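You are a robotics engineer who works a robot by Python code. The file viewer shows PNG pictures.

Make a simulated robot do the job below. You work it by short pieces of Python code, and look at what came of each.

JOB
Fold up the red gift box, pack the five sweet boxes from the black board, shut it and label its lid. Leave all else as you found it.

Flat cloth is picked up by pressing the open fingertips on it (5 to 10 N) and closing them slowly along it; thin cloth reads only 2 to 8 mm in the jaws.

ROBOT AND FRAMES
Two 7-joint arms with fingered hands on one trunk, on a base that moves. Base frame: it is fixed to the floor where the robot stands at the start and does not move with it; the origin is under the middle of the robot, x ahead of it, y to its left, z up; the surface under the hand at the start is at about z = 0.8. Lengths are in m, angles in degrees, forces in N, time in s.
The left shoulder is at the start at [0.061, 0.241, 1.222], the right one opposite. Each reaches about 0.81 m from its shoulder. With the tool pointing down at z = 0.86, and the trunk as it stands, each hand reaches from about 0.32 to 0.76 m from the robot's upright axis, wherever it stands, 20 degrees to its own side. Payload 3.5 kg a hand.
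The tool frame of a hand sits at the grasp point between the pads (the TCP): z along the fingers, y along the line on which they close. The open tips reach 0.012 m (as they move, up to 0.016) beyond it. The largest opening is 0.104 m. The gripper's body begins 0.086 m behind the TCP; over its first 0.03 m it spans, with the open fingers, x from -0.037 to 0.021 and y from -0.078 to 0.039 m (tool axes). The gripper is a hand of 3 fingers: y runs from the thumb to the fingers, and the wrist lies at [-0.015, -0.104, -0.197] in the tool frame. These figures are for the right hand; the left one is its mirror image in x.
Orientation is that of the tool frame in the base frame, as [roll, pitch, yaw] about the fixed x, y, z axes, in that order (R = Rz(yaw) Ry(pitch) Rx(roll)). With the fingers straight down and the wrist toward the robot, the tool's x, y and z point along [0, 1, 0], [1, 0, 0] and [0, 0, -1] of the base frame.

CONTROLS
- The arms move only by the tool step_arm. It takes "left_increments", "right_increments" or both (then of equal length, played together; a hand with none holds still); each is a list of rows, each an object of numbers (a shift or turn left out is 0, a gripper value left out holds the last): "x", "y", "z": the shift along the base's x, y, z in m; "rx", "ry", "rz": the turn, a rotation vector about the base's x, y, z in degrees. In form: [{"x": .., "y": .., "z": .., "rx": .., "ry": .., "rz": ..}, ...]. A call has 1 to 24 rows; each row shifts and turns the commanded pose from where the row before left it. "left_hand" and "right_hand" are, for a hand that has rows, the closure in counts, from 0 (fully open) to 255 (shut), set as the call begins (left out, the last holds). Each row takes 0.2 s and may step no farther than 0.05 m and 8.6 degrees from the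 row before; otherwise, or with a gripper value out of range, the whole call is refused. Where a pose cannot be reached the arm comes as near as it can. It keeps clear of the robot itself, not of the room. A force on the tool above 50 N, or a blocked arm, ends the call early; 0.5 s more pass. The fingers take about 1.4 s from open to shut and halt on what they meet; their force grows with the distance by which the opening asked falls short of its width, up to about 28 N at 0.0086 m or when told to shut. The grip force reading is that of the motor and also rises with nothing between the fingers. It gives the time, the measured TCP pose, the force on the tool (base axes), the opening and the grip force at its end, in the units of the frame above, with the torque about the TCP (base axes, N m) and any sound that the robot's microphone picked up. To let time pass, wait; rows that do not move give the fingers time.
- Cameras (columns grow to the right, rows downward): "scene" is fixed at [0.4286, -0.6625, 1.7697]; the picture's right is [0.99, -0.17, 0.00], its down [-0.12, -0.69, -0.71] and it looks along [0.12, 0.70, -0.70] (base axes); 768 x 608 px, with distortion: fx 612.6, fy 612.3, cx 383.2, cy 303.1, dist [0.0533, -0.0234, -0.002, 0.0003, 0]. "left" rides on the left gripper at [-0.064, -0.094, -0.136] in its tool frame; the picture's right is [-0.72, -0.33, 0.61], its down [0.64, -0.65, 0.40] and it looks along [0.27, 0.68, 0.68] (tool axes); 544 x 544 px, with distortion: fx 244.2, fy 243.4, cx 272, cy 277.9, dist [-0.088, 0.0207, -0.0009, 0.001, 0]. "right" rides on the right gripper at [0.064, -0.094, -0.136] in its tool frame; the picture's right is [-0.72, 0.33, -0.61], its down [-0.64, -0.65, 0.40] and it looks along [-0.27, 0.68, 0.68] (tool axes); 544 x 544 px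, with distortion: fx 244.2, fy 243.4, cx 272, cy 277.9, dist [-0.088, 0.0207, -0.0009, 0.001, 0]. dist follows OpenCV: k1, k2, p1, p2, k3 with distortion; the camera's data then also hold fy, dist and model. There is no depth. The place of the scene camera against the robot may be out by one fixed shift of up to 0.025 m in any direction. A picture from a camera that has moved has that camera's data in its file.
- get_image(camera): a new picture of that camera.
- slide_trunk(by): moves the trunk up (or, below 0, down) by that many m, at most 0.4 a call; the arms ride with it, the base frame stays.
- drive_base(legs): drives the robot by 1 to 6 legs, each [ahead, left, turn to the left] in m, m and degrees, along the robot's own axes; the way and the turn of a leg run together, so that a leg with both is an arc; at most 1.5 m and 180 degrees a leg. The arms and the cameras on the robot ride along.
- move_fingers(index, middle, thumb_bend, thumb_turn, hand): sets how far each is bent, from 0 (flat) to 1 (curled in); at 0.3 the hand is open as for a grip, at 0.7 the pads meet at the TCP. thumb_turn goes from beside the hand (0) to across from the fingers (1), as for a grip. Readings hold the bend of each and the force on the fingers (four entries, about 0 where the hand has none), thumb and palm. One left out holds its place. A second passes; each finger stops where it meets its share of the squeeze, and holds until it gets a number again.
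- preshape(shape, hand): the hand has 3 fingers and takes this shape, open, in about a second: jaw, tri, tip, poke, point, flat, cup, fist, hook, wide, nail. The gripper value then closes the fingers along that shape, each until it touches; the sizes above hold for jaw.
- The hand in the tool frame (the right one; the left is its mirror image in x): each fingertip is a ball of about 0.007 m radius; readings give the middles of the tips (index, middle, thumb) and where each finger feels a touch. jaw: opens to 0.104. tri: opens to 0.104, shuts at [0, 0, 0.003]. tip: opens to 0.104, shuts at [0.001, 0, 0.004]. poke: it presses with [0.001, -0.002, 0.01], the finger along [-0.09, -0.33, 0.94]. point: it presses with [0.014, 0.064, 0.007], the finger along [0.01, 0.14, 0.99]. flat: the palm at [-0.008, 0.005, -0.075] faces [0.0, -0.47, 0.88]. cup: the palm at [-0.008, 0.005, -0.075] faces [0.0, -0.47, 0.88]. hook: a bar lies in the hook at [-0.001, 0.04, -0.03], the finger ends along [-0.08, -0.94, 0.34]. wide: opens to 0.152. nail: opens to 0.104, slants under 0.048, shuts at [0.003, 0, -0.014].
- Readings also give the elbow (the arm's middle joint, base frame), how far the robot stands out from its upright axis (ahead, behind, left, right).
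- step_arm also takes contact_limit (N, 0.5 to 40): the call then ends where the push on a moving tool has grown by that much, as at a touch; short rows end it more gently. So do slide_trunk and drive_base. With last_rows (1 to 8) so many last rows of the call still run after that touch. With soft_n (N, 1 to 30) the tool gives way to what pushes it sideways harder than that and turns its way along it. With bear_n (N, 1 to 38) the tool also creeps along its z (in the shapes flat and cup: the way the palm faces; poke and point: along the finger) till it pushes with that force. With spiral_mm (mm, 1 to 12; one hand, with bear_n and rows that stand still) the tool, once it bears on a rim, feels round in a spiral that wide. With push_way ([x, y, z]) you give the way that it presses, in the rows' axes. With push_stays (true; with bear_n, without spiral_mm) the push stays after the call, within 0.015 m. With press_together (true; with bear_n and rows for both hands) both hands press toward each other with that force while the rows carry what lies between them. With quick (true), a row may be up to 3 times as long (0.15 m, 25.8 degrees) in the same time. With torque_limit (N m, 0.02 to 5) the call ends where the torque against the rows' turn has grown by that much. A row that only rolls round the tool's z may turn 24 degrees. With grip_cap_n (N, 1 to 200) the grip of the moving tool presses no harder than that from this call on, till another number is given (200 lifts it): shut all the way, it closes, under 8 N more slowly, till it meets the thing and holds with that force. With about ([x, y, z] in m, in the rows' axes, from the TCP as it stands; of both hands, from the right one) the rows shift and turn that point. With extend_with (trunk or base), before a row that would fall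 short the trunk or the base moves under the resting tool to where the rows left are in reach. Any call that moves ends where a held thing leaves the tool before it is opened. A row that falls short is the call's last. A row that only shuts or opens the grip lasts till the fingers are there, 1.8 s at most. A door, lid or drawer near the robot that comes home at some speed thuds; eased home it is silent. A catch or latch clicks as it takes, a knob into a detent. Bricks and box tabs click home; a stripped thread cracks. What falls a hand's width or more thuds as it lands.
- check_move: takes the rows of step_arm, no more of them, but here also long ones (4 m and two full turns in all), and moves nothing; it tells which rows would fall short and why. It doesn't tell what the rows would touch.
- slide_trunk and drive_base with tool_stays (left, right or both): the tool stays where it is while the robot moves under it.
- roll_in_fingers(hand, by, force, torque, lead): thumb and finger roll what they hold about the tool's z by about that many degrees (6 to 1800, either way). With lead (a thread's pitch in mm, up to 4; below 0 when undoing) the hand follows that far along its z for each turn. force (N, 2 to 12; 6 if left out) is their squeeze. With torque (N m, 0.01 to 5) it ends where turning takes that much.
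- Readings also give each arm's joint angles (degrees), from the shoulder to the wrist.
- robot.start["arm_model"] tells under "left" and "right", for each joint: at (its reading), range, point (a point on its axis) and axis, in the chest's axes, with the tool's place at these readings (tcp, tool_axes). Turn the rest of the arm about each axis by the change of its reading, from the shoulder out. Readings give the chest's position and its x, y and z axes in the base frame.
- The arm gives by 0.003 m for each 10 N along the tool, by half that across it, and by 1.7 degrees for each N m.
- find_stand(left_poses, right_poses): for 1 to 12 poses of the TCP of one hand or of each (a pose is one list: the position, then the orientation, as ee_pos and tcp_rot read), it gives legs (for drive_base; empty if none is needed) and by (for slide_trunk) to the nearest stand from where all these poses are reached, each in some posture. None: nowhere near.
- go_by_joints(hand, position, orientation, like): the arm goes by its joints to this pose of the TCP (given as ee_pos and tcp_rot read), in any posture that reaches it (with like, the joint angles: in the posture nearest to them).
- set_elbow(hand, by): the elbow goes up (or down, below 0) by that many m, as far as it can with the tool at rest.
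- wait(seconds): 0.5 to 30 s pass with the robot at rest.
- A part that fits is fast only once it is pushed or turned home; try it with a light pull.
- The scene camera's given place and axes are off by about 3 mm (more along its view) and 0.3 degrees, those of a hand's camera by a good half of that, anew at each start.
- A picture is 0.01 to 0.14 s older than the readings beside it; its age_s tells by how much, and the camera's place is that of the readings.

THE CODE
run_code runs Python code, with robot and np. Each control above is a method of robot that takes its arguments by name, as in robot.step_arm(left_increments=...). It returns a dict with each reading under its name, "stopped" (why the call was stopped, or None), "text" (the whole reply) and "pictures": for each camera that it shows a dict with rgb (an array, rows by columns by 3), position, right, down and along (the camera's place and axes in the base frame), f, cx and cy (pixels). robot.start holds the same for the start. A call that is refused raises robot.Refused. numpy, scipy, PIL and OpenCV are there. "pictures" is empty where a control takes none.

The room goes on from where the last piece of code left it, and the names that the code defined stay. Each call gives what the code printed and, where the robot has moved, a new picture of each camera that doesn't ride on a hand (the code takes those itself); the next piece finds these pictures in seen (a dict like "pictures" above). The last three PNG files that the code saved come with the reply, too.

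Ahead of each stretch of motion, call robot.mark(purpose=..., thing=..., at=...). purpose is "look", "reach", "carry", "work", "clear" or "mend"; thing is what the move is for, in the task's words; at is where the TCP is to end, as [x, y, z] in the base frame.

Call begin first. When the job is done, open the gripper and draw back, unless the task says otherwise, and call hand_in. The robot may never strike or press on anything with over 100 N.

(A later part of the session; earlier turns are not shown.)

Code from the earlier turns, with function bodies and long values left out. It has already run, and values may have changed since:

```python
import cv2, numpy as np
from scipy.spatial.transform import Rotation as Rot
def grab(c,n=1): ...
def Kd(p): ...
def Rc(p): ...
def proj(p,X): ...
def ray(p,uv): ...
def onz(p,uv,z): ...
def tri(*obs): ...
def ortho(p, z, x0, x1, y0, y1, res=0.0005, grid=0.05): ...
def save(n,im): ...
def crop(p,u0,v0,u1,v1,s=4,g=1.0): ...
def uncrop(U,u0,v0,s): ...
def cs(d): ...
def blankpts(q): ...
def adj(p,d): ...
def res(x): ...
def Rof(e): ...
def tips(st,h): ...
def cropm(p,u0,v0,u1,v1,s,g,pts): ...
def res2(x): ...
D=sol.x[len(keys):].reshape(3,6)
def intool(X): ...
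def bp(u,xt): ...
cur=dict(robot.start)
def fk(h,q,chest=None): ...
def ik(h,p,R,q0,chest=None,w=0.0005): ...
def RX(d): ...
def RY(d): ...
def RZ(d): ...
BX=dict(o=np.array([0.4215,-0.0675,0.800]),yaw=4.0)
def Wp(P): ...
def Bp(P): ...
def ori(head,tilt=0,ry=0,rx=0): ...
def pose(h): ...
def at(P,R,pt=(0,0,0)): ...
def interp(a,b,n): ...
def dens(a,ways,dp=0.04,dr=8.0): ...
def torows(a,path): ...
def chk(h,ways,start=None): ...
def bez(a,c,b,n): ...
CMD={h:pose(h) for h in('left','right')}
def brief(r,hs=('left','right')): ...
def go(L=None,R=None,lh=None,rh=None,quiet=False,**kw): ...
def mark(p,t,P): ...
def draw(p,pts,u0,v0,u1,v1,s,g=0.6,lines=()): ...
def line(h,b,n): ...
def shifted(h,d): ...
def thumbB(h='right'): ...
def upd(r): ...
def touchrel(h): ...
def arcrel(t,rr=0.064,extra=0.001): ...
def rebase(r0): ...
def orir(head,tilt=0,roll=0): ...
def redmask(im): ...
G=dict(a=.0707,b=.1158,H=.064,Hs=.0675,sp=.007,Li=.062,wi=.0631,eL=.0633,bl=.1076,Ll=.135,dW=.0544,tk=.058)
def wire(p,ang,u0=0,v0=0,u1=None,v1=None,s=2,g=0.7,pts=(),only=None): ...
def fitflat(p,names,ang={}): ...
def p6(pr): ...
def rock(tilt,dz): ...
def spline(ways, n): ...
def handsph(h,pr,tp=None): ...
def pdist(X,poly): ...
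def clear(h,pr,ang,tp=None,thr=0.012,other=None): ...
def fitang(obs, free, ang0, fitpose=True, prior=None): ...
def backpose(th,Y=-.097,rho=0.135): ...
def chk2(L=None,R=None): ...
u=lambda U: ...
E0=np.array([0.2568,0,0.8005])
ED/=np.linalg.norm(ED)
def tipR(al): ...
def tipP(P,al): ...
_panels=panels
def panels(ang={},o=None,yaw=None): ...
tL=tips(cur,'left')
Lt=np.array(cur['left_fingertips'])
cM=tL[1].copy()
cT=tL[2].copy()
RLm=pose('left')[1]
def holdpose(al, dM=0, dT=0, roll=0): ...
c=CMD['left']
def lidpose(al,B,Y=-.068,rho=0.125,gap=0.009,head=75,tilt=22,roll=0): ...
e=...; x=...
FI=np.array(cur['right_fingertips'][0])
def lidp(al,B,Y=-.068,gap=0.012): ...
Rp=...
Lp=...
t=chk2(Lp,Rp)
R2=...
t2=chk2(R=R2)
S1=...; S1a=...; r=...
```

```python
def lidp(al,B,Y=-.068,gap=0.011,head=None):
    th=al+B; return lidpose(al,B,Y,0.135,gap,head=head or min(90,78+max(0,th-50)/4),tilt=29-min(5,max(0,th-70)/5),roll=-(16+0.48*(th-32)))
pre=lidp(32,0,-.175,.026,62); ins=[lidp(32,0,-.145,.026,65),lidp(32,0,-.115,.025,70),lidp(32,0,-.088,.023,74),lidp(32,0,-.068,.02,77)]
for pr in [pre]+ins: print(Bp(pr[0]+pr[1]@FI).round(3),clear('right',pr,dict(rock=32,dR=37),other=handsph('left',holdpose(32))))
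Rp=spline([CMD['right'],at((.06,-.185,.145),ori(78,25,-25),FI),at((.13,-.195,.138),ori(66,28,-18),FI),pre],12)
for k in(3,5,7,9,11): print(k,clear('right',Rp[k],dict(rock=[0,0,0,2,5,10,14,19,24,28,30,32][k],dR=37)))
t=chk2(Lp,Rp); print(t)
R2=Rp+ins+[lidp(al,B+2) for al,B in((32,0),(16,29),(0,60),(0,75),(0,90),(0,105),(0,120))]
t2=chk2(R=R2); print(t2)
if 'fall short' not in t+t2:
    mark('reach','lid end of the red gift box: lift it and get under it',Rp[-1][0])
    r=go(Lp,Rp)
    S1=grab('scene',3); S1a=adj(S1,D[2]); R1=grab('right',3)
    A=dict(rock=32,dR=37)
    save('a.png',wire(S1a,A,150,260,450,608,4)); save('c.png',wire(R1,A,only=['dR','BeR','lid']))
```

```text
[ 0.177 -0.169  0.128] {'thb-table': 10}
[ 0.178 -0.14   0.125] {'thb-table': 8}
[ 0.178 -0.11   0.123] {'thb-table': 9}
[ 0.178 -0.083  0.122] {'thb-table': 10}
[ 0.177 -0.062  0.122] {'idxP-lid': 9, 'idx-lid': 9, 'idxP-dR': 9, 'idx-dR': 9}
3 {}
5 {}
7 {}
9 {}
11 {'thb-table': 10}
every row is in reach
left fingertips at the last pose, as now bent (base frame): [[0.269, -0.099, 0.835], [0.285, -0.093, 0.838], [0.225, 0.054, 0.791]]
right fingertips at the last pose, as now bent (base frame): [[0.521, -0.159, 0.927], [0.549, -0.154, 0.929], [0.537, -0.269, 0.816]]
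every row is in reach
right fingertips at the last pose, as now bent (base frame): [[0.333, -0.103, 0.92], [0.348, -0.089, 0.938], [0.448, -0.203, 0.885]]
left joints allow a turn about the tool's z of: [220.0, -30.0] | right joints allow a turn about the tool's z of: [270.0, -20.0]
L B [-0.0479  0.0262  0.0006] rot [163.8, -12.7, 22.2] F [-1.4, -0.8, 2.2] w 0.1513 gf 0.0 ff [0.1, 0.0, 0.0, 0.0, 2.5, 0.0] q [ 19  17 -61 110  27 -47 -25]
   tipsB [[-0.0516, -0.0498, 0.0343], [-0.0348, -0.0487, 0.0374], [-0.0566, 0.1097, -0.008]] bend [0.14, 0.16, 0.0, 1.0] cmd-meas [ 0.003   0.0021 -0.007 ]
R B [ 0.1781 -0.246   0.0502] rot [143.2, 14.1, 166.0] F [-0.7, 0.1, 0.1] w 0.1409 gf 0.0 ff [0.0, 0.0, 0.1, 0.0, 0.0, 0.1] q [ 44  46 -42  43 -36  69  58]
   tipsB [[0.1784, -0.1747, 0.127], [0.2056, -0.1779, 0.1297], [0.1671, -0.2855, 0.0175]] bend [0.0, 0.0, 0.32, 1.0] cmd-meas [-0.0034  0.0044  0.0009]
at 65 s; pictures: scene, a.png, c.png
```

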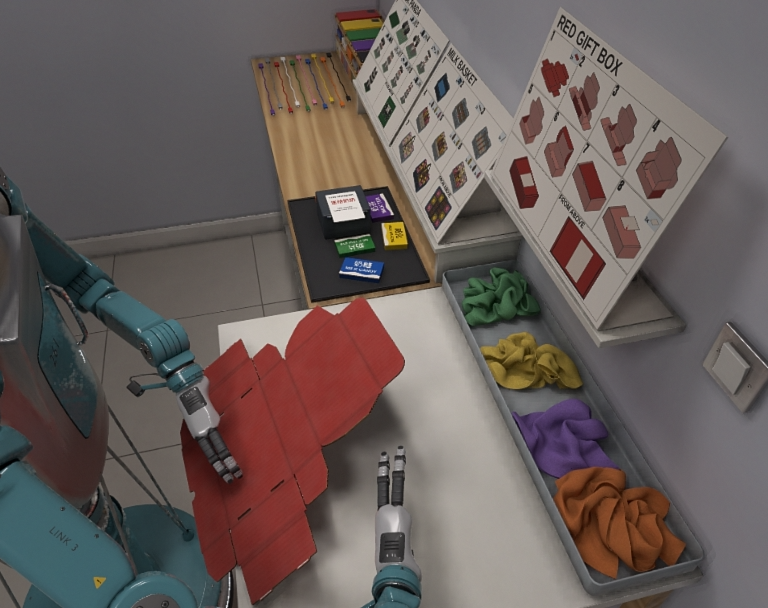

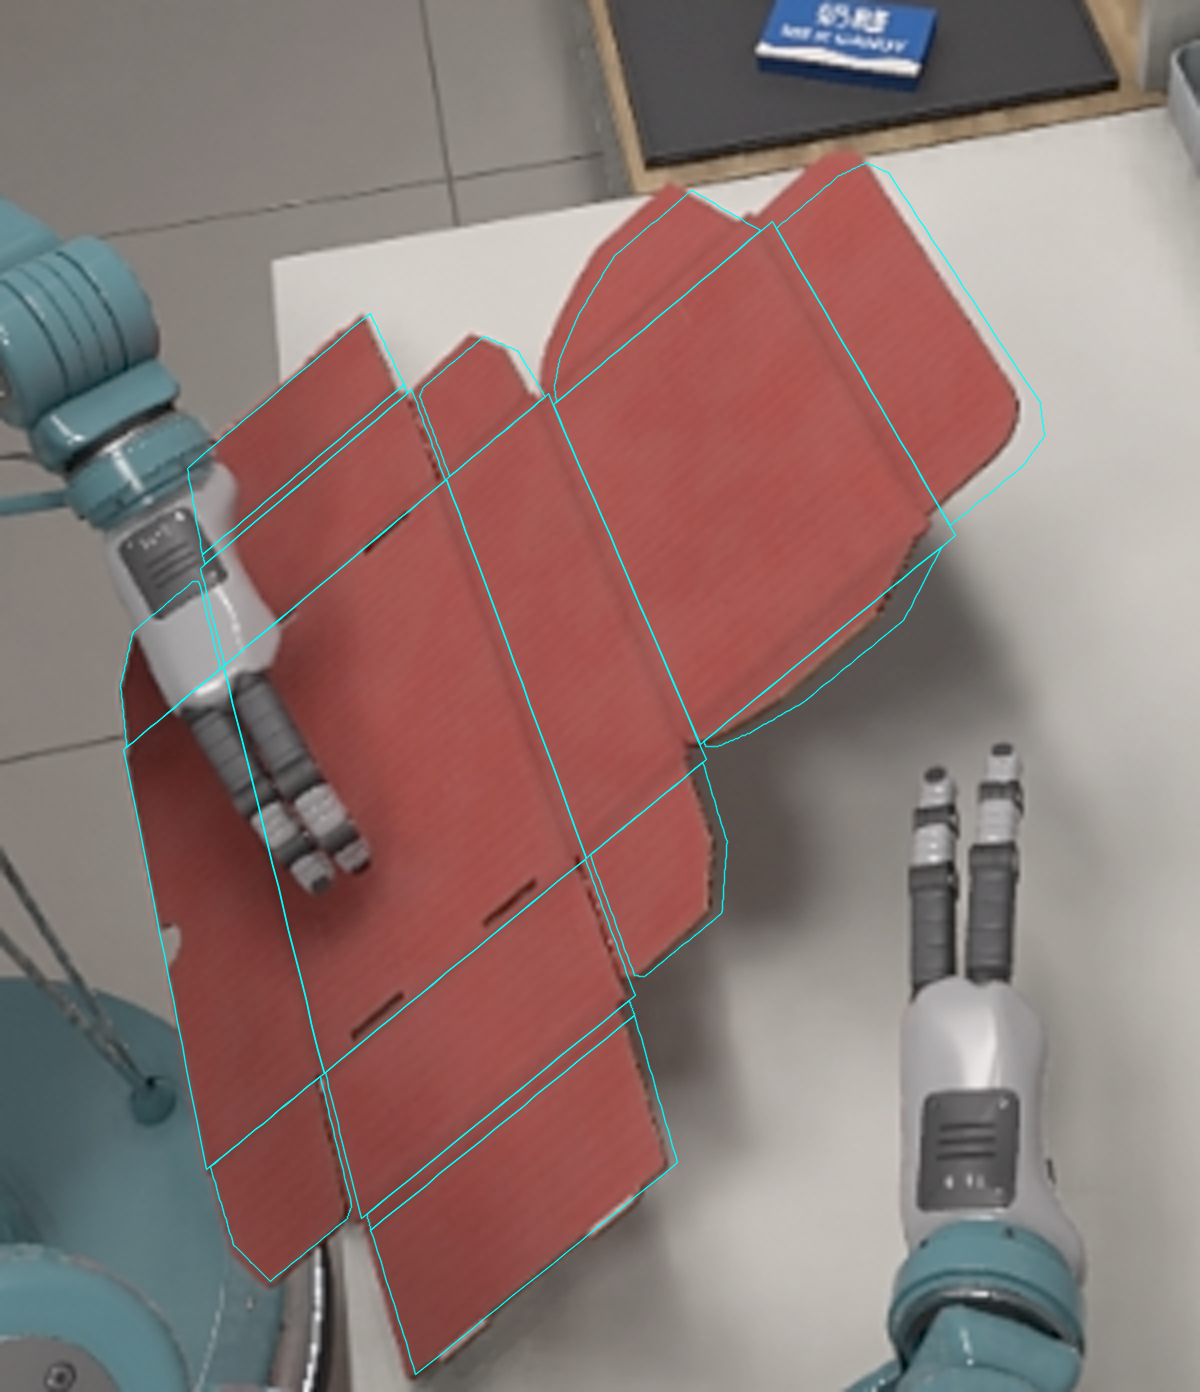

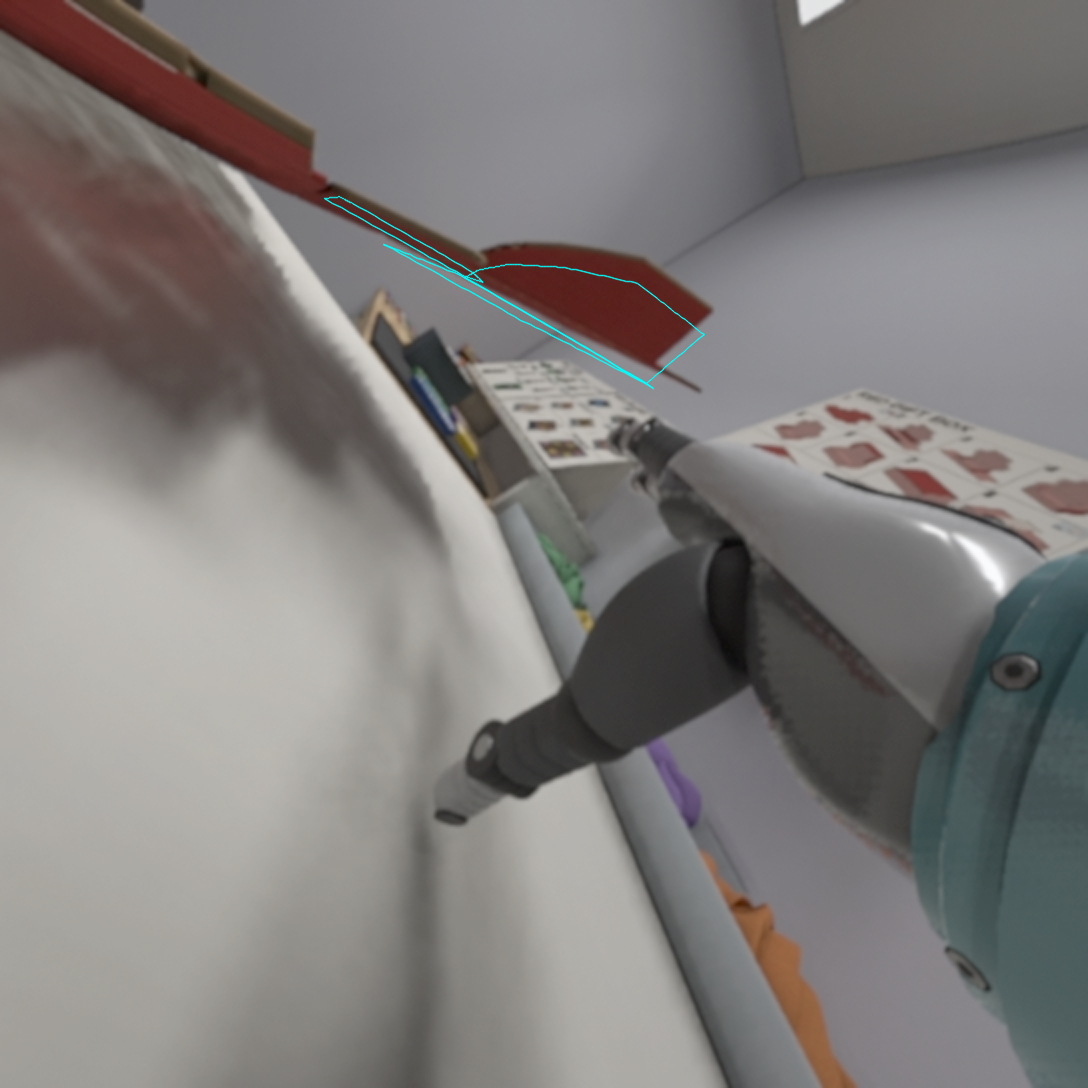

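```python
import re
def sync(h,show=True):
    t=robot.check_move(**{h+'_increments':[dict(x=0.0)]})['text']
    m=re.search(h+r" fingertips at the last pose.*?: (\[\[.*\]\])",t); T=np.array(eval(m.group(1)))
    mine=CMD[h][0]+np.array(cur[h+'_fingertips'])@CMD[h][1].T
    if show: print(h,'true cmd - my cmd (mm)',((T-mine)*1000).round(1).tolist(),'true cmd - measured',((T-tips(cur,h))*1000).round(1).tolist())
    return T
sync('left'); sync('right')
CMD['left']=pose('left'); sync('left')
seq=[(31,2,.004,.002),(27,8,.009,.001),(21,17,.012,0),(14,28,.014,-.001),(7,40,.014,-.001),(2,50,.014,-.001),(0,57,.014,-.001)]
Lp=interp(CMD['left'],holdpose(33,0.0,.002),4)+[holdpose(a,dM,dT) for a,B,dM,dT in seq]
Rp=ins+[lidp(a,B+2) for a,B,_,_ in seq]+[lidp(0,B) for B in(64,72,80,88,96,104,110,115,115,115)]
Lp+=[Lp[-1]]*(len(Rp)-len(Lp))
t=chk2(Lp,Rp); print(t)
```

```text
left true cmd - my cmd (mm) [[-3.0, -2.2, 11.2], [-3.0, -1.4, 11.1], [-0.7, -4.1, 1.2]] true cmd - measured [[0.8, -1.6, 0.2], [0.8, -0.9, 0.1], [1.8, -1.7, -1.5]]
right true cmd - my cmd (mm) [[1.6, -3.3, -1.2], [2.5, -1.9, -1.9], [2.4, -2.0, -2.0]] true cmd - measured [[-1.2, 1.3, -0.5], [-0.4, 2.6, -1.2], [-1.3, 2.4, -1.0]]
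left true cmd - my cmd (mm) [[0.8, -1.6, 0.2], [0.8, -0.9, 0.1], [1.8, -1.7, -1.5]] true cmd - measured [[0.8, -1.6, 0.2], [0.8, -0.9, 0.1], [1.8, -1.7, -1.5]]
every row is in reach
left fingertips at the last pose, as now bent (base frame): [[0.283, -0.098, 0.793], [0.299, -0.092, 0.796], [0.226, 0.057, 0.808]]
right fingertips at the last pose, as now bent (base frame): [[0.347, -0.099, 0.927], [0.364, -0.085, 0.944], [0.46, -0.199, 0.888]]
at 65 s; pictures: scene
```

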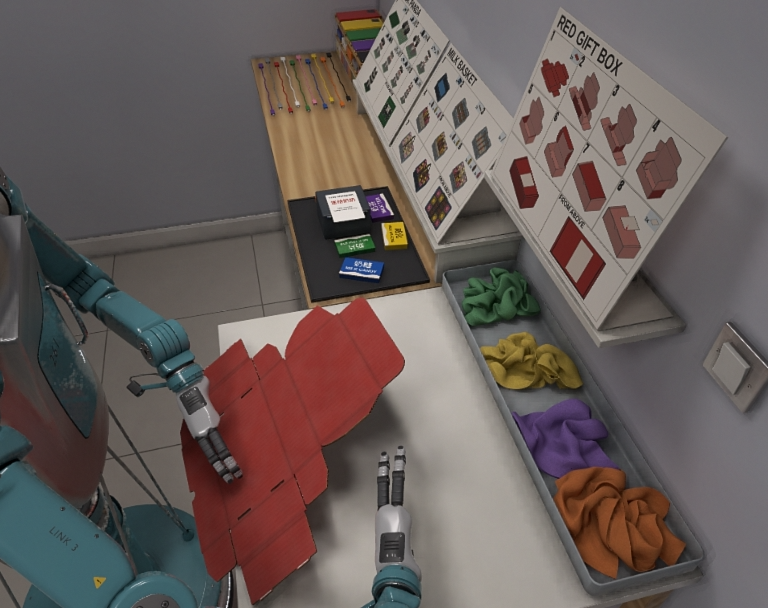

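```python
def resync(h):
    T=sync(h,False); mine=CMD[h][0]+np.array(cur[h+'_fingertips'])@CMD[h][1].T
    CMD[h]=(CMD[h][0]+(T-mine).mean(0),CMD[h][1])
resync('right')
Rp=ins+[lidp(a,B+2) for a,B,_,_ in seq]+[lidp(0,B) for B in(64,69,72,72)]
mark('work','back wall of the red gift box: fold it up',Rp[-1][0])
r=go(Lp[:len(Rp)],Rp); print(touchrel('right'),cur['right_wrist_torque'])
S1=grab('scene',3); S1a=adj(S1,D[2]); R1=grab('right',3)
A=dict(B=69,lid=5,dR=37)
save('a.png',wire(S1a,A,150,230,450,608,4)); save('c.png',wire(R1,A,only=['dR','BeR','lid','base']))
```

```text
left joints allow a turn about the tool's z of: [110.0, -30.0] | right joints allow a turn about the tool's z of: [270.0, -190.0]
L B [-0.0389  0.0248 -0.0032] rot [-178.7, -11.8, 21.4] F [-3.4, 0.5, 15.4] w 0.1519 gf 0.0 ff [6.6, 8.7, 0.0, 0.0, 0.0, 0.0] q [ 24   7 -62 106  18 -70 -18]
   tipsB [[-0.0371, -0.0588, 0.008], [-0.0197, -0.0574, 0.0113], [-0.0516, 0.1066, 0.0132]] bend [0.14, 0.15, 0.0, 1.0] cmd-meas [-0.0036  0.0054 -0.0092]
R B [ 0.1693 -0.1435  0.0708] rot [146.6, 35.1, -173.5] F [1.1, 0.6, -1.4] w 0.1408 gf 1.3 ff [1.9, 0.1, 0.1, 0.0, 0.0, 0.0] q [ 41  47 -44  64 -42  64  45]
   tipsB [[0.1233, -0.0696, 0.1275], [0.1467, -0.062, 0.1383], [0.1824, -0.1883, 0.0457]] bend [0.0, 0.0, 0.32, 1.0] cmd-meas [ 0.0002  0.0006 -0.0011]
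[[-16.1, -43.9, 6.7], None, None] [-0.01, 0.03, 0.02]
at 68 s; pictures: scene, a.png, c.png
```

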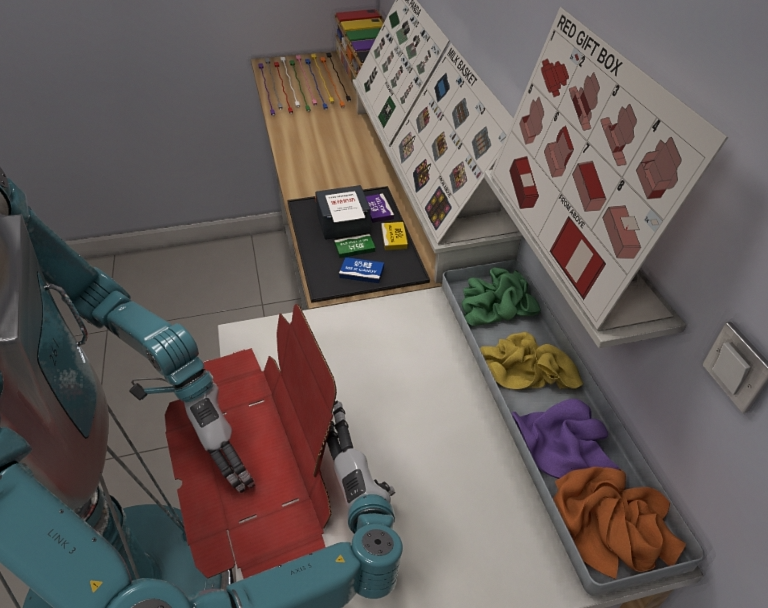

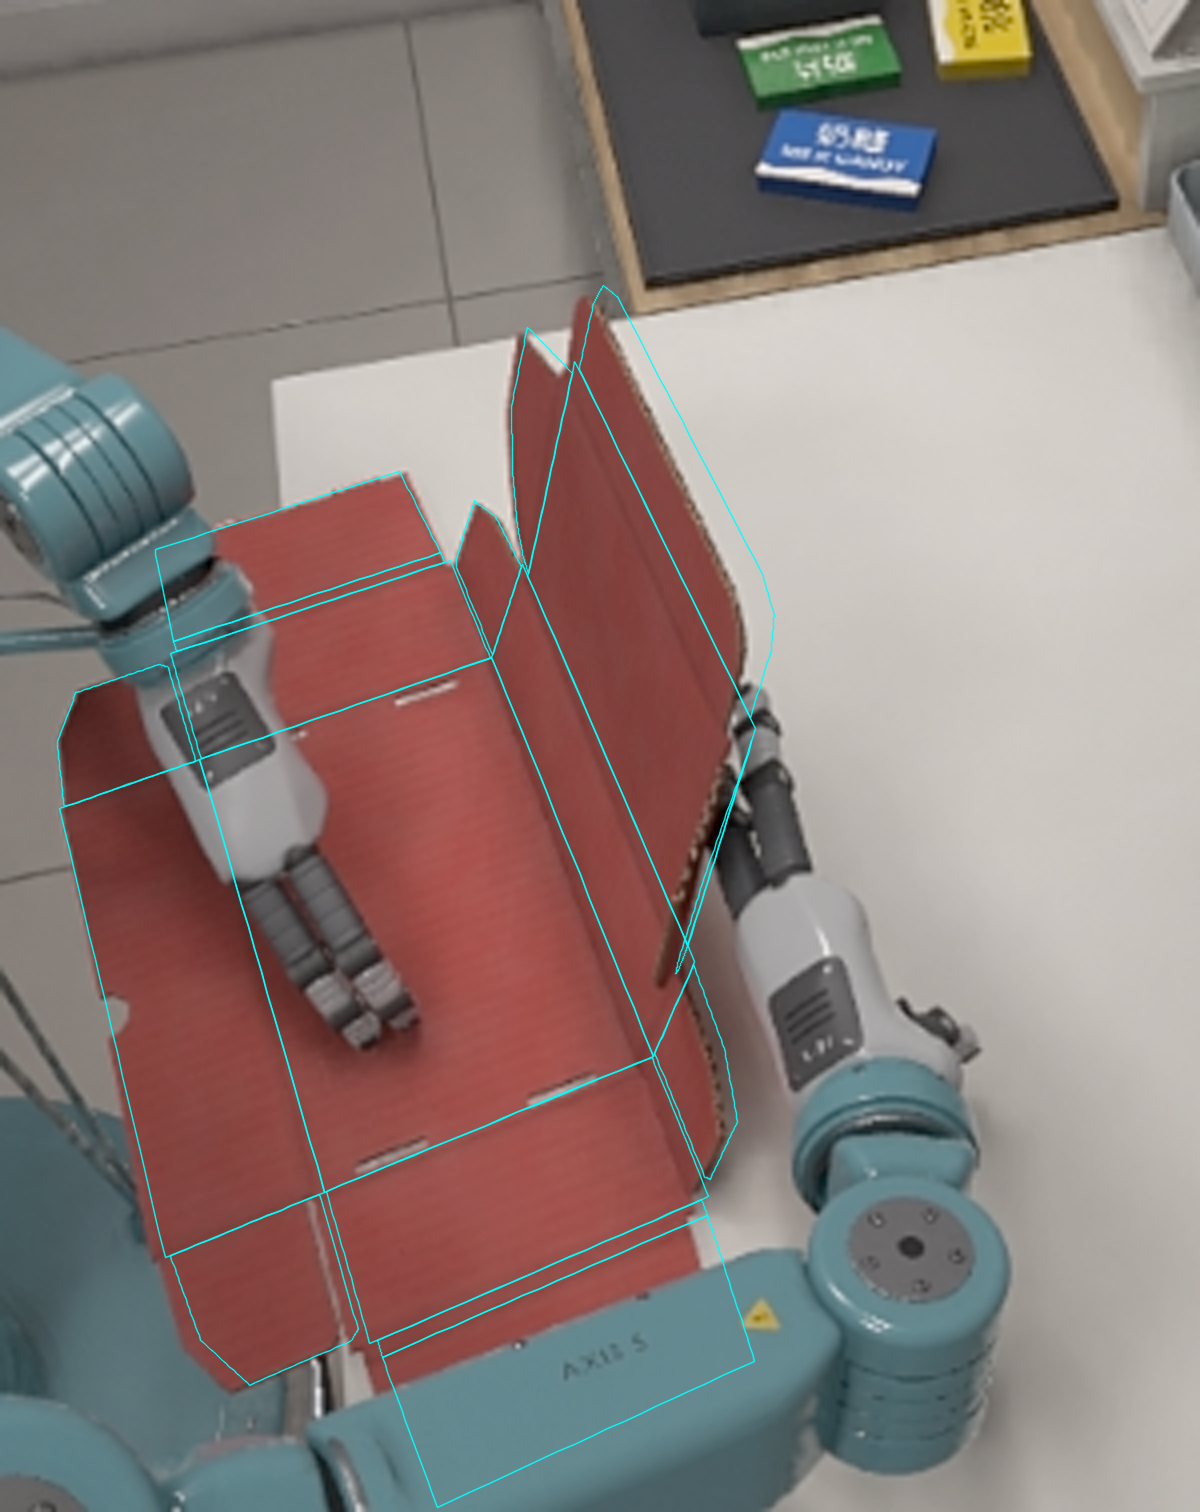

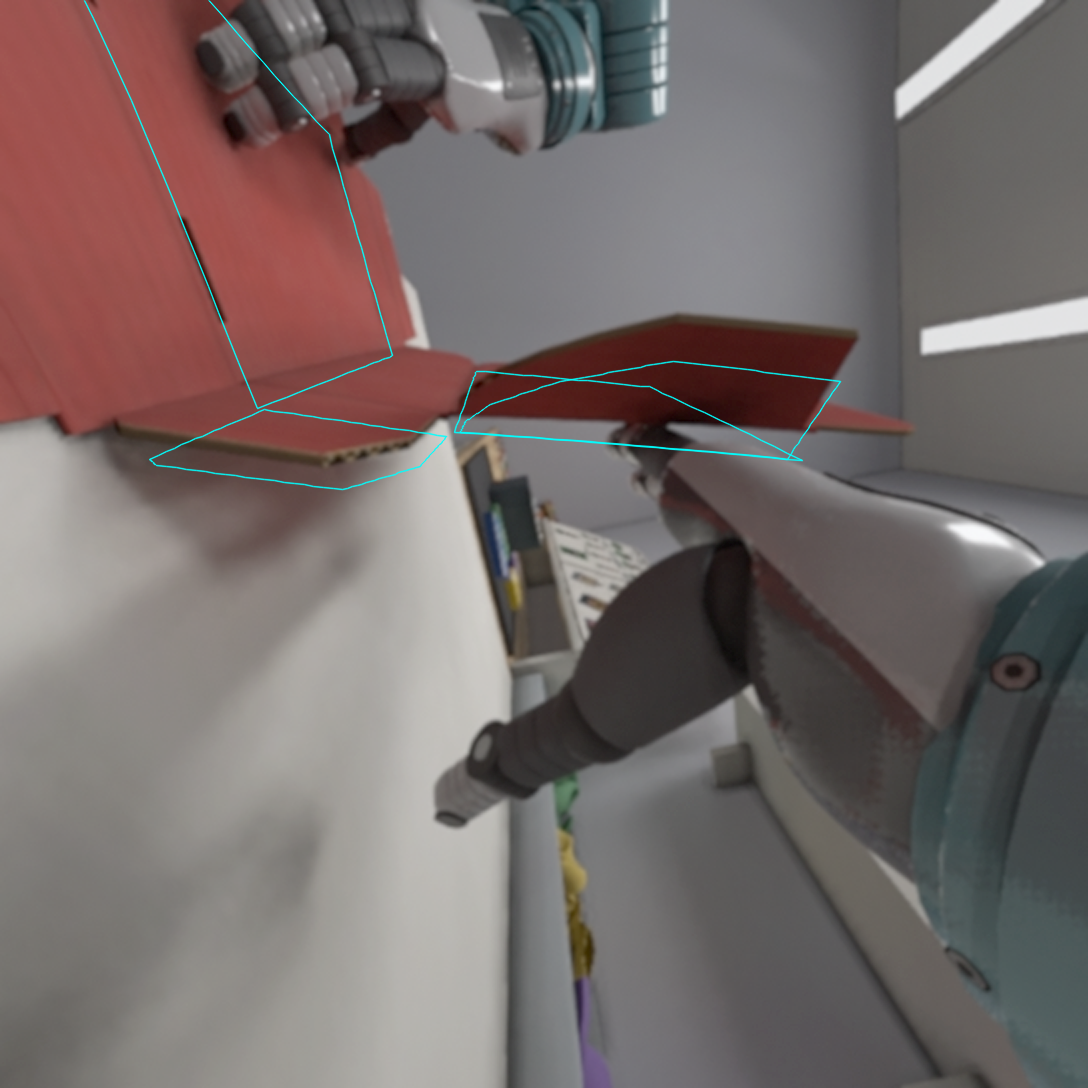

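```python
BX['o'][:2]=[0.3035,-0.0375]; BX['yaw']=13.7
Rp=[lidp(0,B) for B in(76,82,90,98,105,111,116,118,118,118)]
for B in(110,116): print(B,{k:v for k,v in clear('left',pose('left'),dict(B=B,lid=5,dR=37),thr=.03).items() if k.split('-')[1] in('B','lid','tuck','dL','dR')})
mark('work','back wall of the red gift box: fold it past upright',Rp[-1][0])
r=go(R=Rp); print(touchrel('right'),cur['right_wrist_torque'],cur['left_wrist_force'],cur['left_finger forces'])
S1=grab('scene',3); S1a=adj(S1,D[2]); R1=grab('right',3); L1=grab('left',3)
A=dict(B=114,lid=5,dR=37)
save('a.png',wire(S1a,A,130,230,430,608,4)); save('c.png',wire(R1,A,only=['dR','BeR','lid','base'])); save('b.png',wire(L1,A,only=['dL','BeL','lid','base']))
```

```text
110 {'flange-lid': 13, 'flange-dL': 15, 'flange-tuck': 4}
116 {'palm-lid': 18, 'flange-lid': -7, 'flange-dL': -3, 'flange-tuck': -19}
right joints allow a turn about the tool's z of: [140.0, -140.0]
R B [ 0.081  -0.1489  0.1018] rot [156.0, 57.1, -166.4] F [2.1, 0.2, 0.5] w 0.1403 gf 0.3 ff [1.3, 0.1, 0.0, 0.1, 0.1, 0.0] q [  9  66 -28 100 -33  44  19]
   tipsB [[0.018, -0.0694, 0.1266], [0.036, -0.0602, 0.1443], [0.1014, -0.1957, 0.0895]] bend [0.0, 0.0, 0.32, 1.0] cmd-meas [-0.0004  0.0014 -0.0006]
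[[-15.9, -40.6, 2.7], None, None] [0.03, 0.07, 0.0] [-2.1, 0.4, 15.1] [4.3, 11.2, 0.0, 0.1, 0.0, 0.0]
at 70 s; pictures: scene, a.png, c.png, b.png
```

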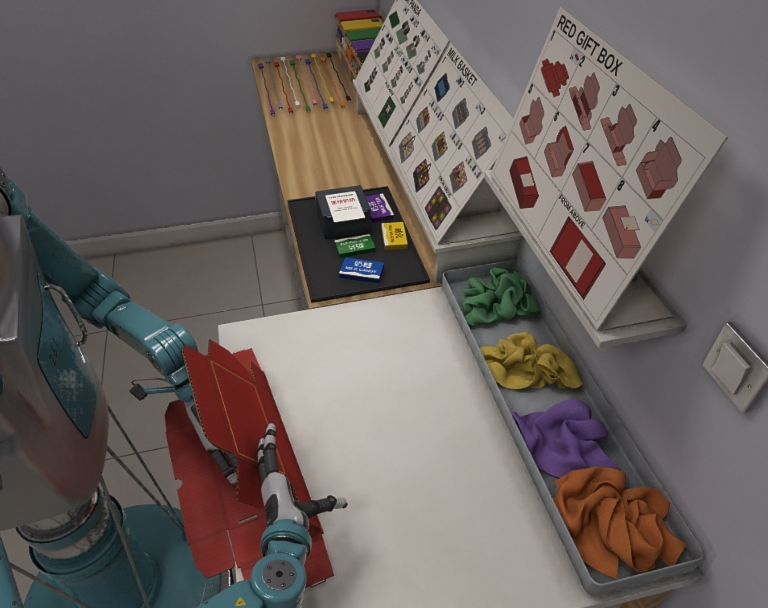

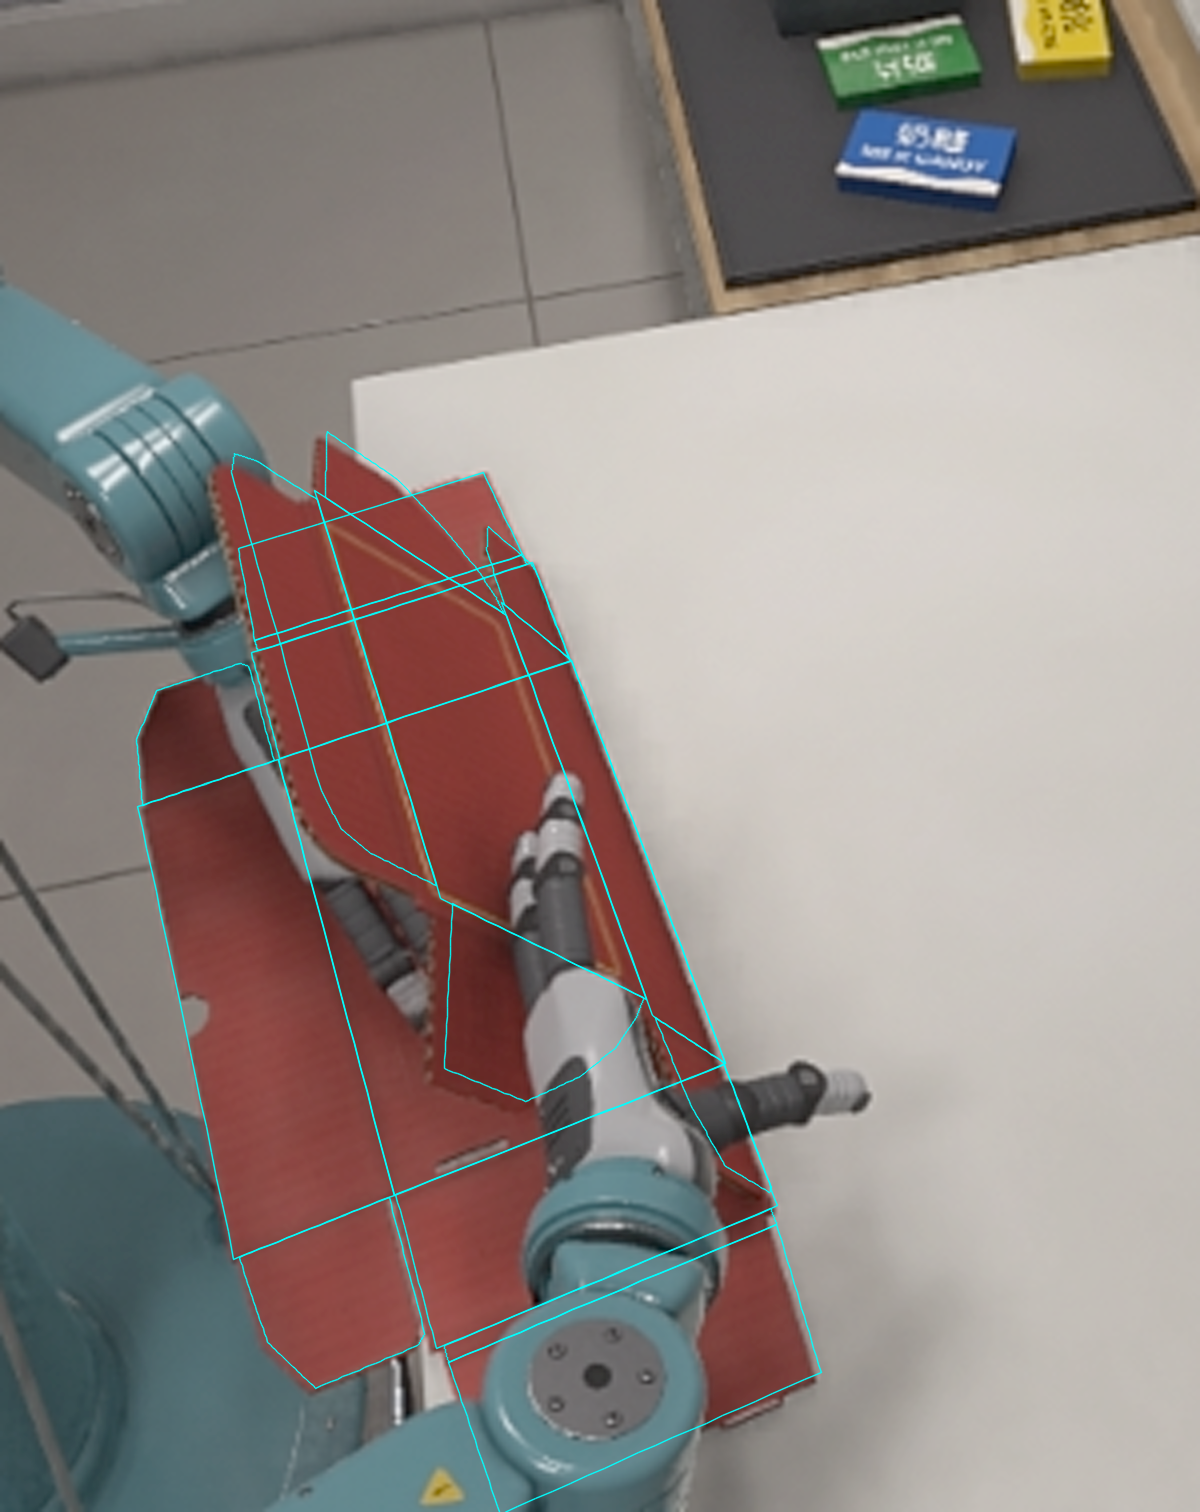

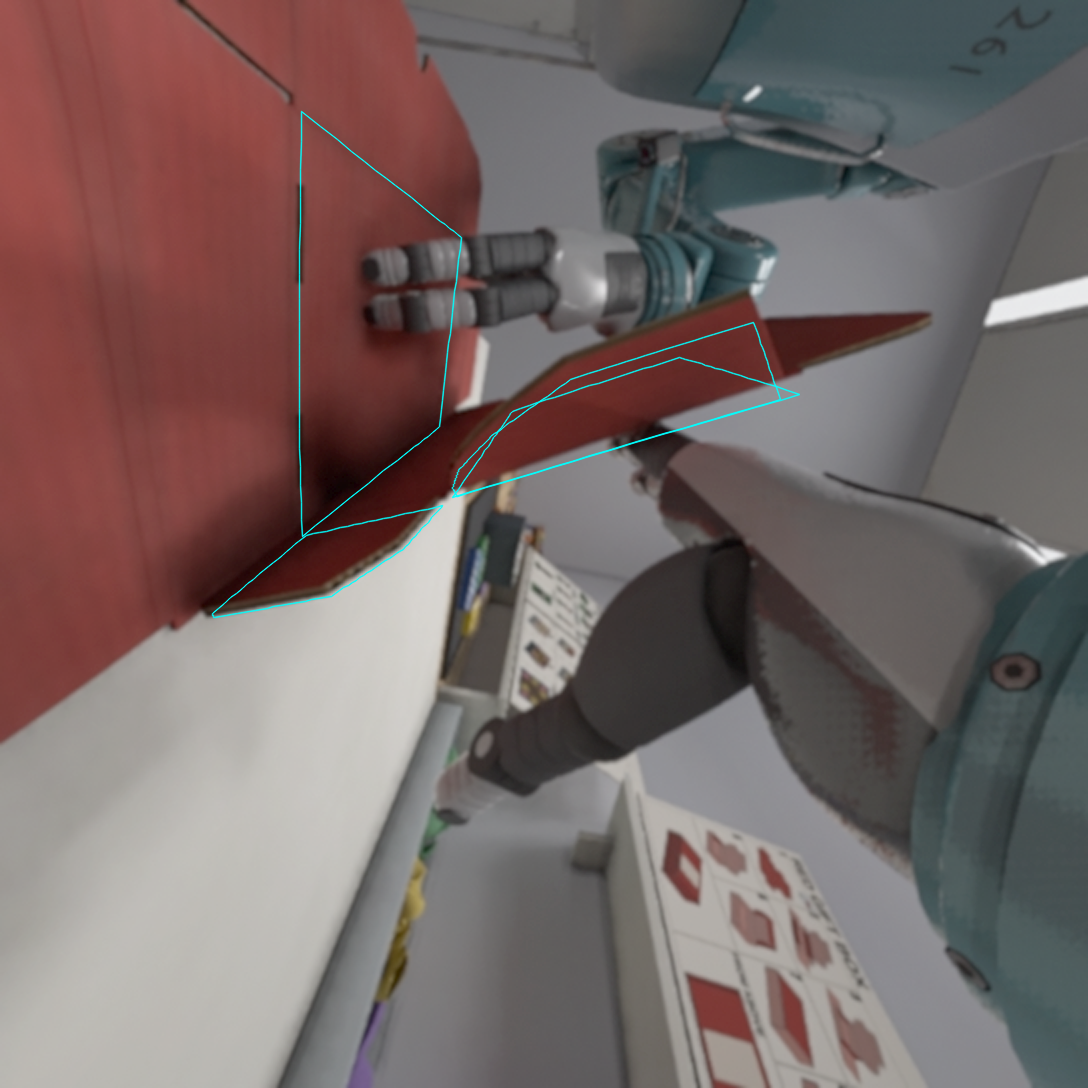

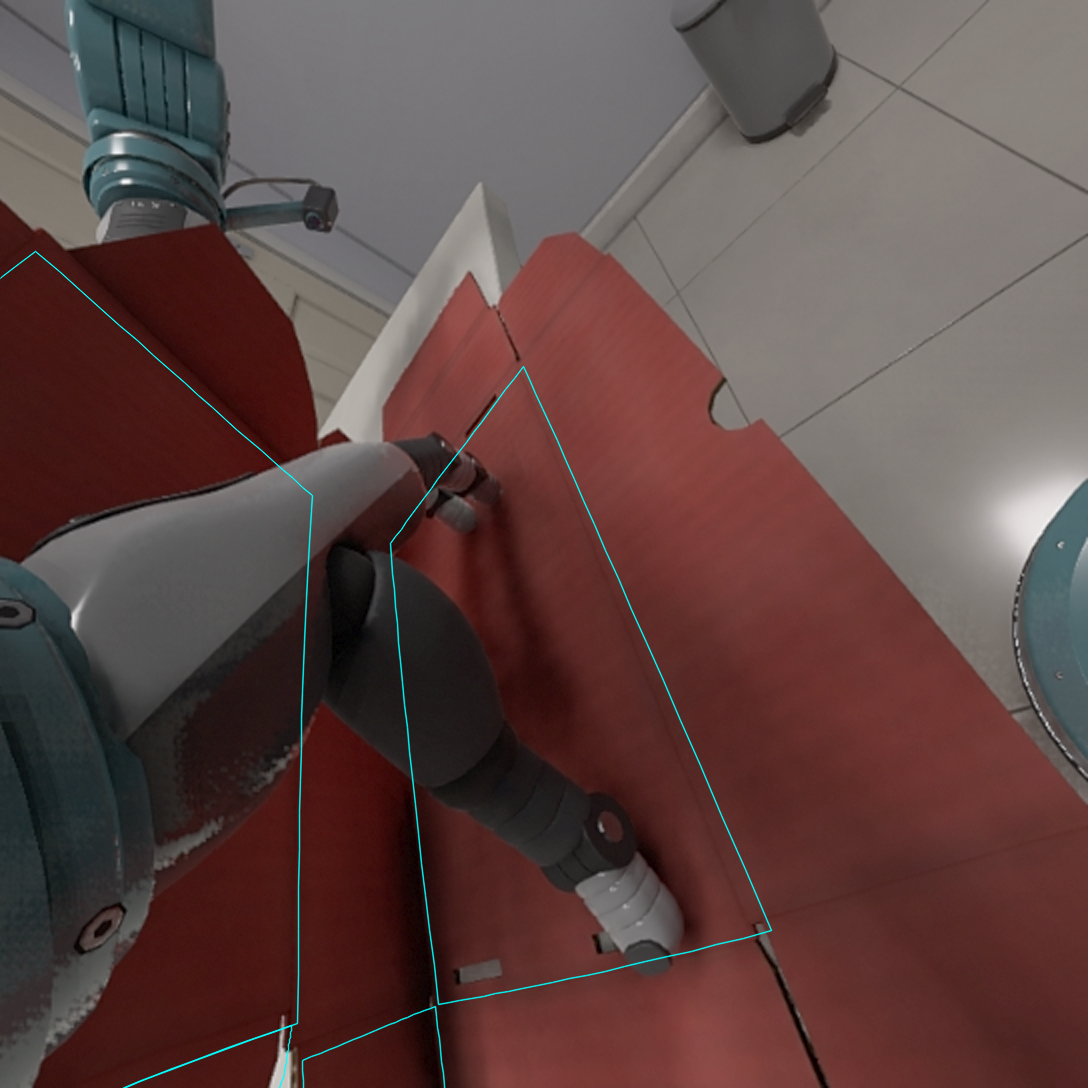

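```python
Rp=[lidp(0,B) for B in(114,107,99,91,84,79,77,77)]
mark('clear','back wall of the red gift box: let it spring back',Rp[-1][0])
r=go(R=Rp); print(touchrel('right'),cur['right_wrist_torque'])
S1=grab('scene',3); S1a=adj(S1,D[2]); R1=grab('right',3); L1=grab('left',3)
A=dict(B=85,lid=0,dR=37)
save('a.png',wire(S1a,A,130,230,430,608,4)); save('c.png',wire(R1,A,only=['dR','BeR','lid','base']))
```

```text
right joints allow a turn about the tool's z of: [250.0, -190.0]
R B [ 0.1624 -0.1433  0.0788] rot [148.0, 37.5, -173.0] F [0.4, 0.5, 0.2] w 0.1413 gf 0.5 ff [0.5, 0.0, 0.1, 0.0, 0.0, 0.1] q [ 38  51 -43  71 -42  60  44]
   tipsB [[0.1134, -0.0677, 0.1316], [0.1364, -0.0605, 0.1433], [0.1776, -0.1882, 0.0546]] bend [0.0, 0.0, 0.32, 1.0] cmd-meas [-0.0009 -0.001  -0.0011]
[[-15.8, -42.0, 6.7], None, None] [-0.02, 0.0, 0.0]
at 72 s; pictures: scene, a.png, c.png
```

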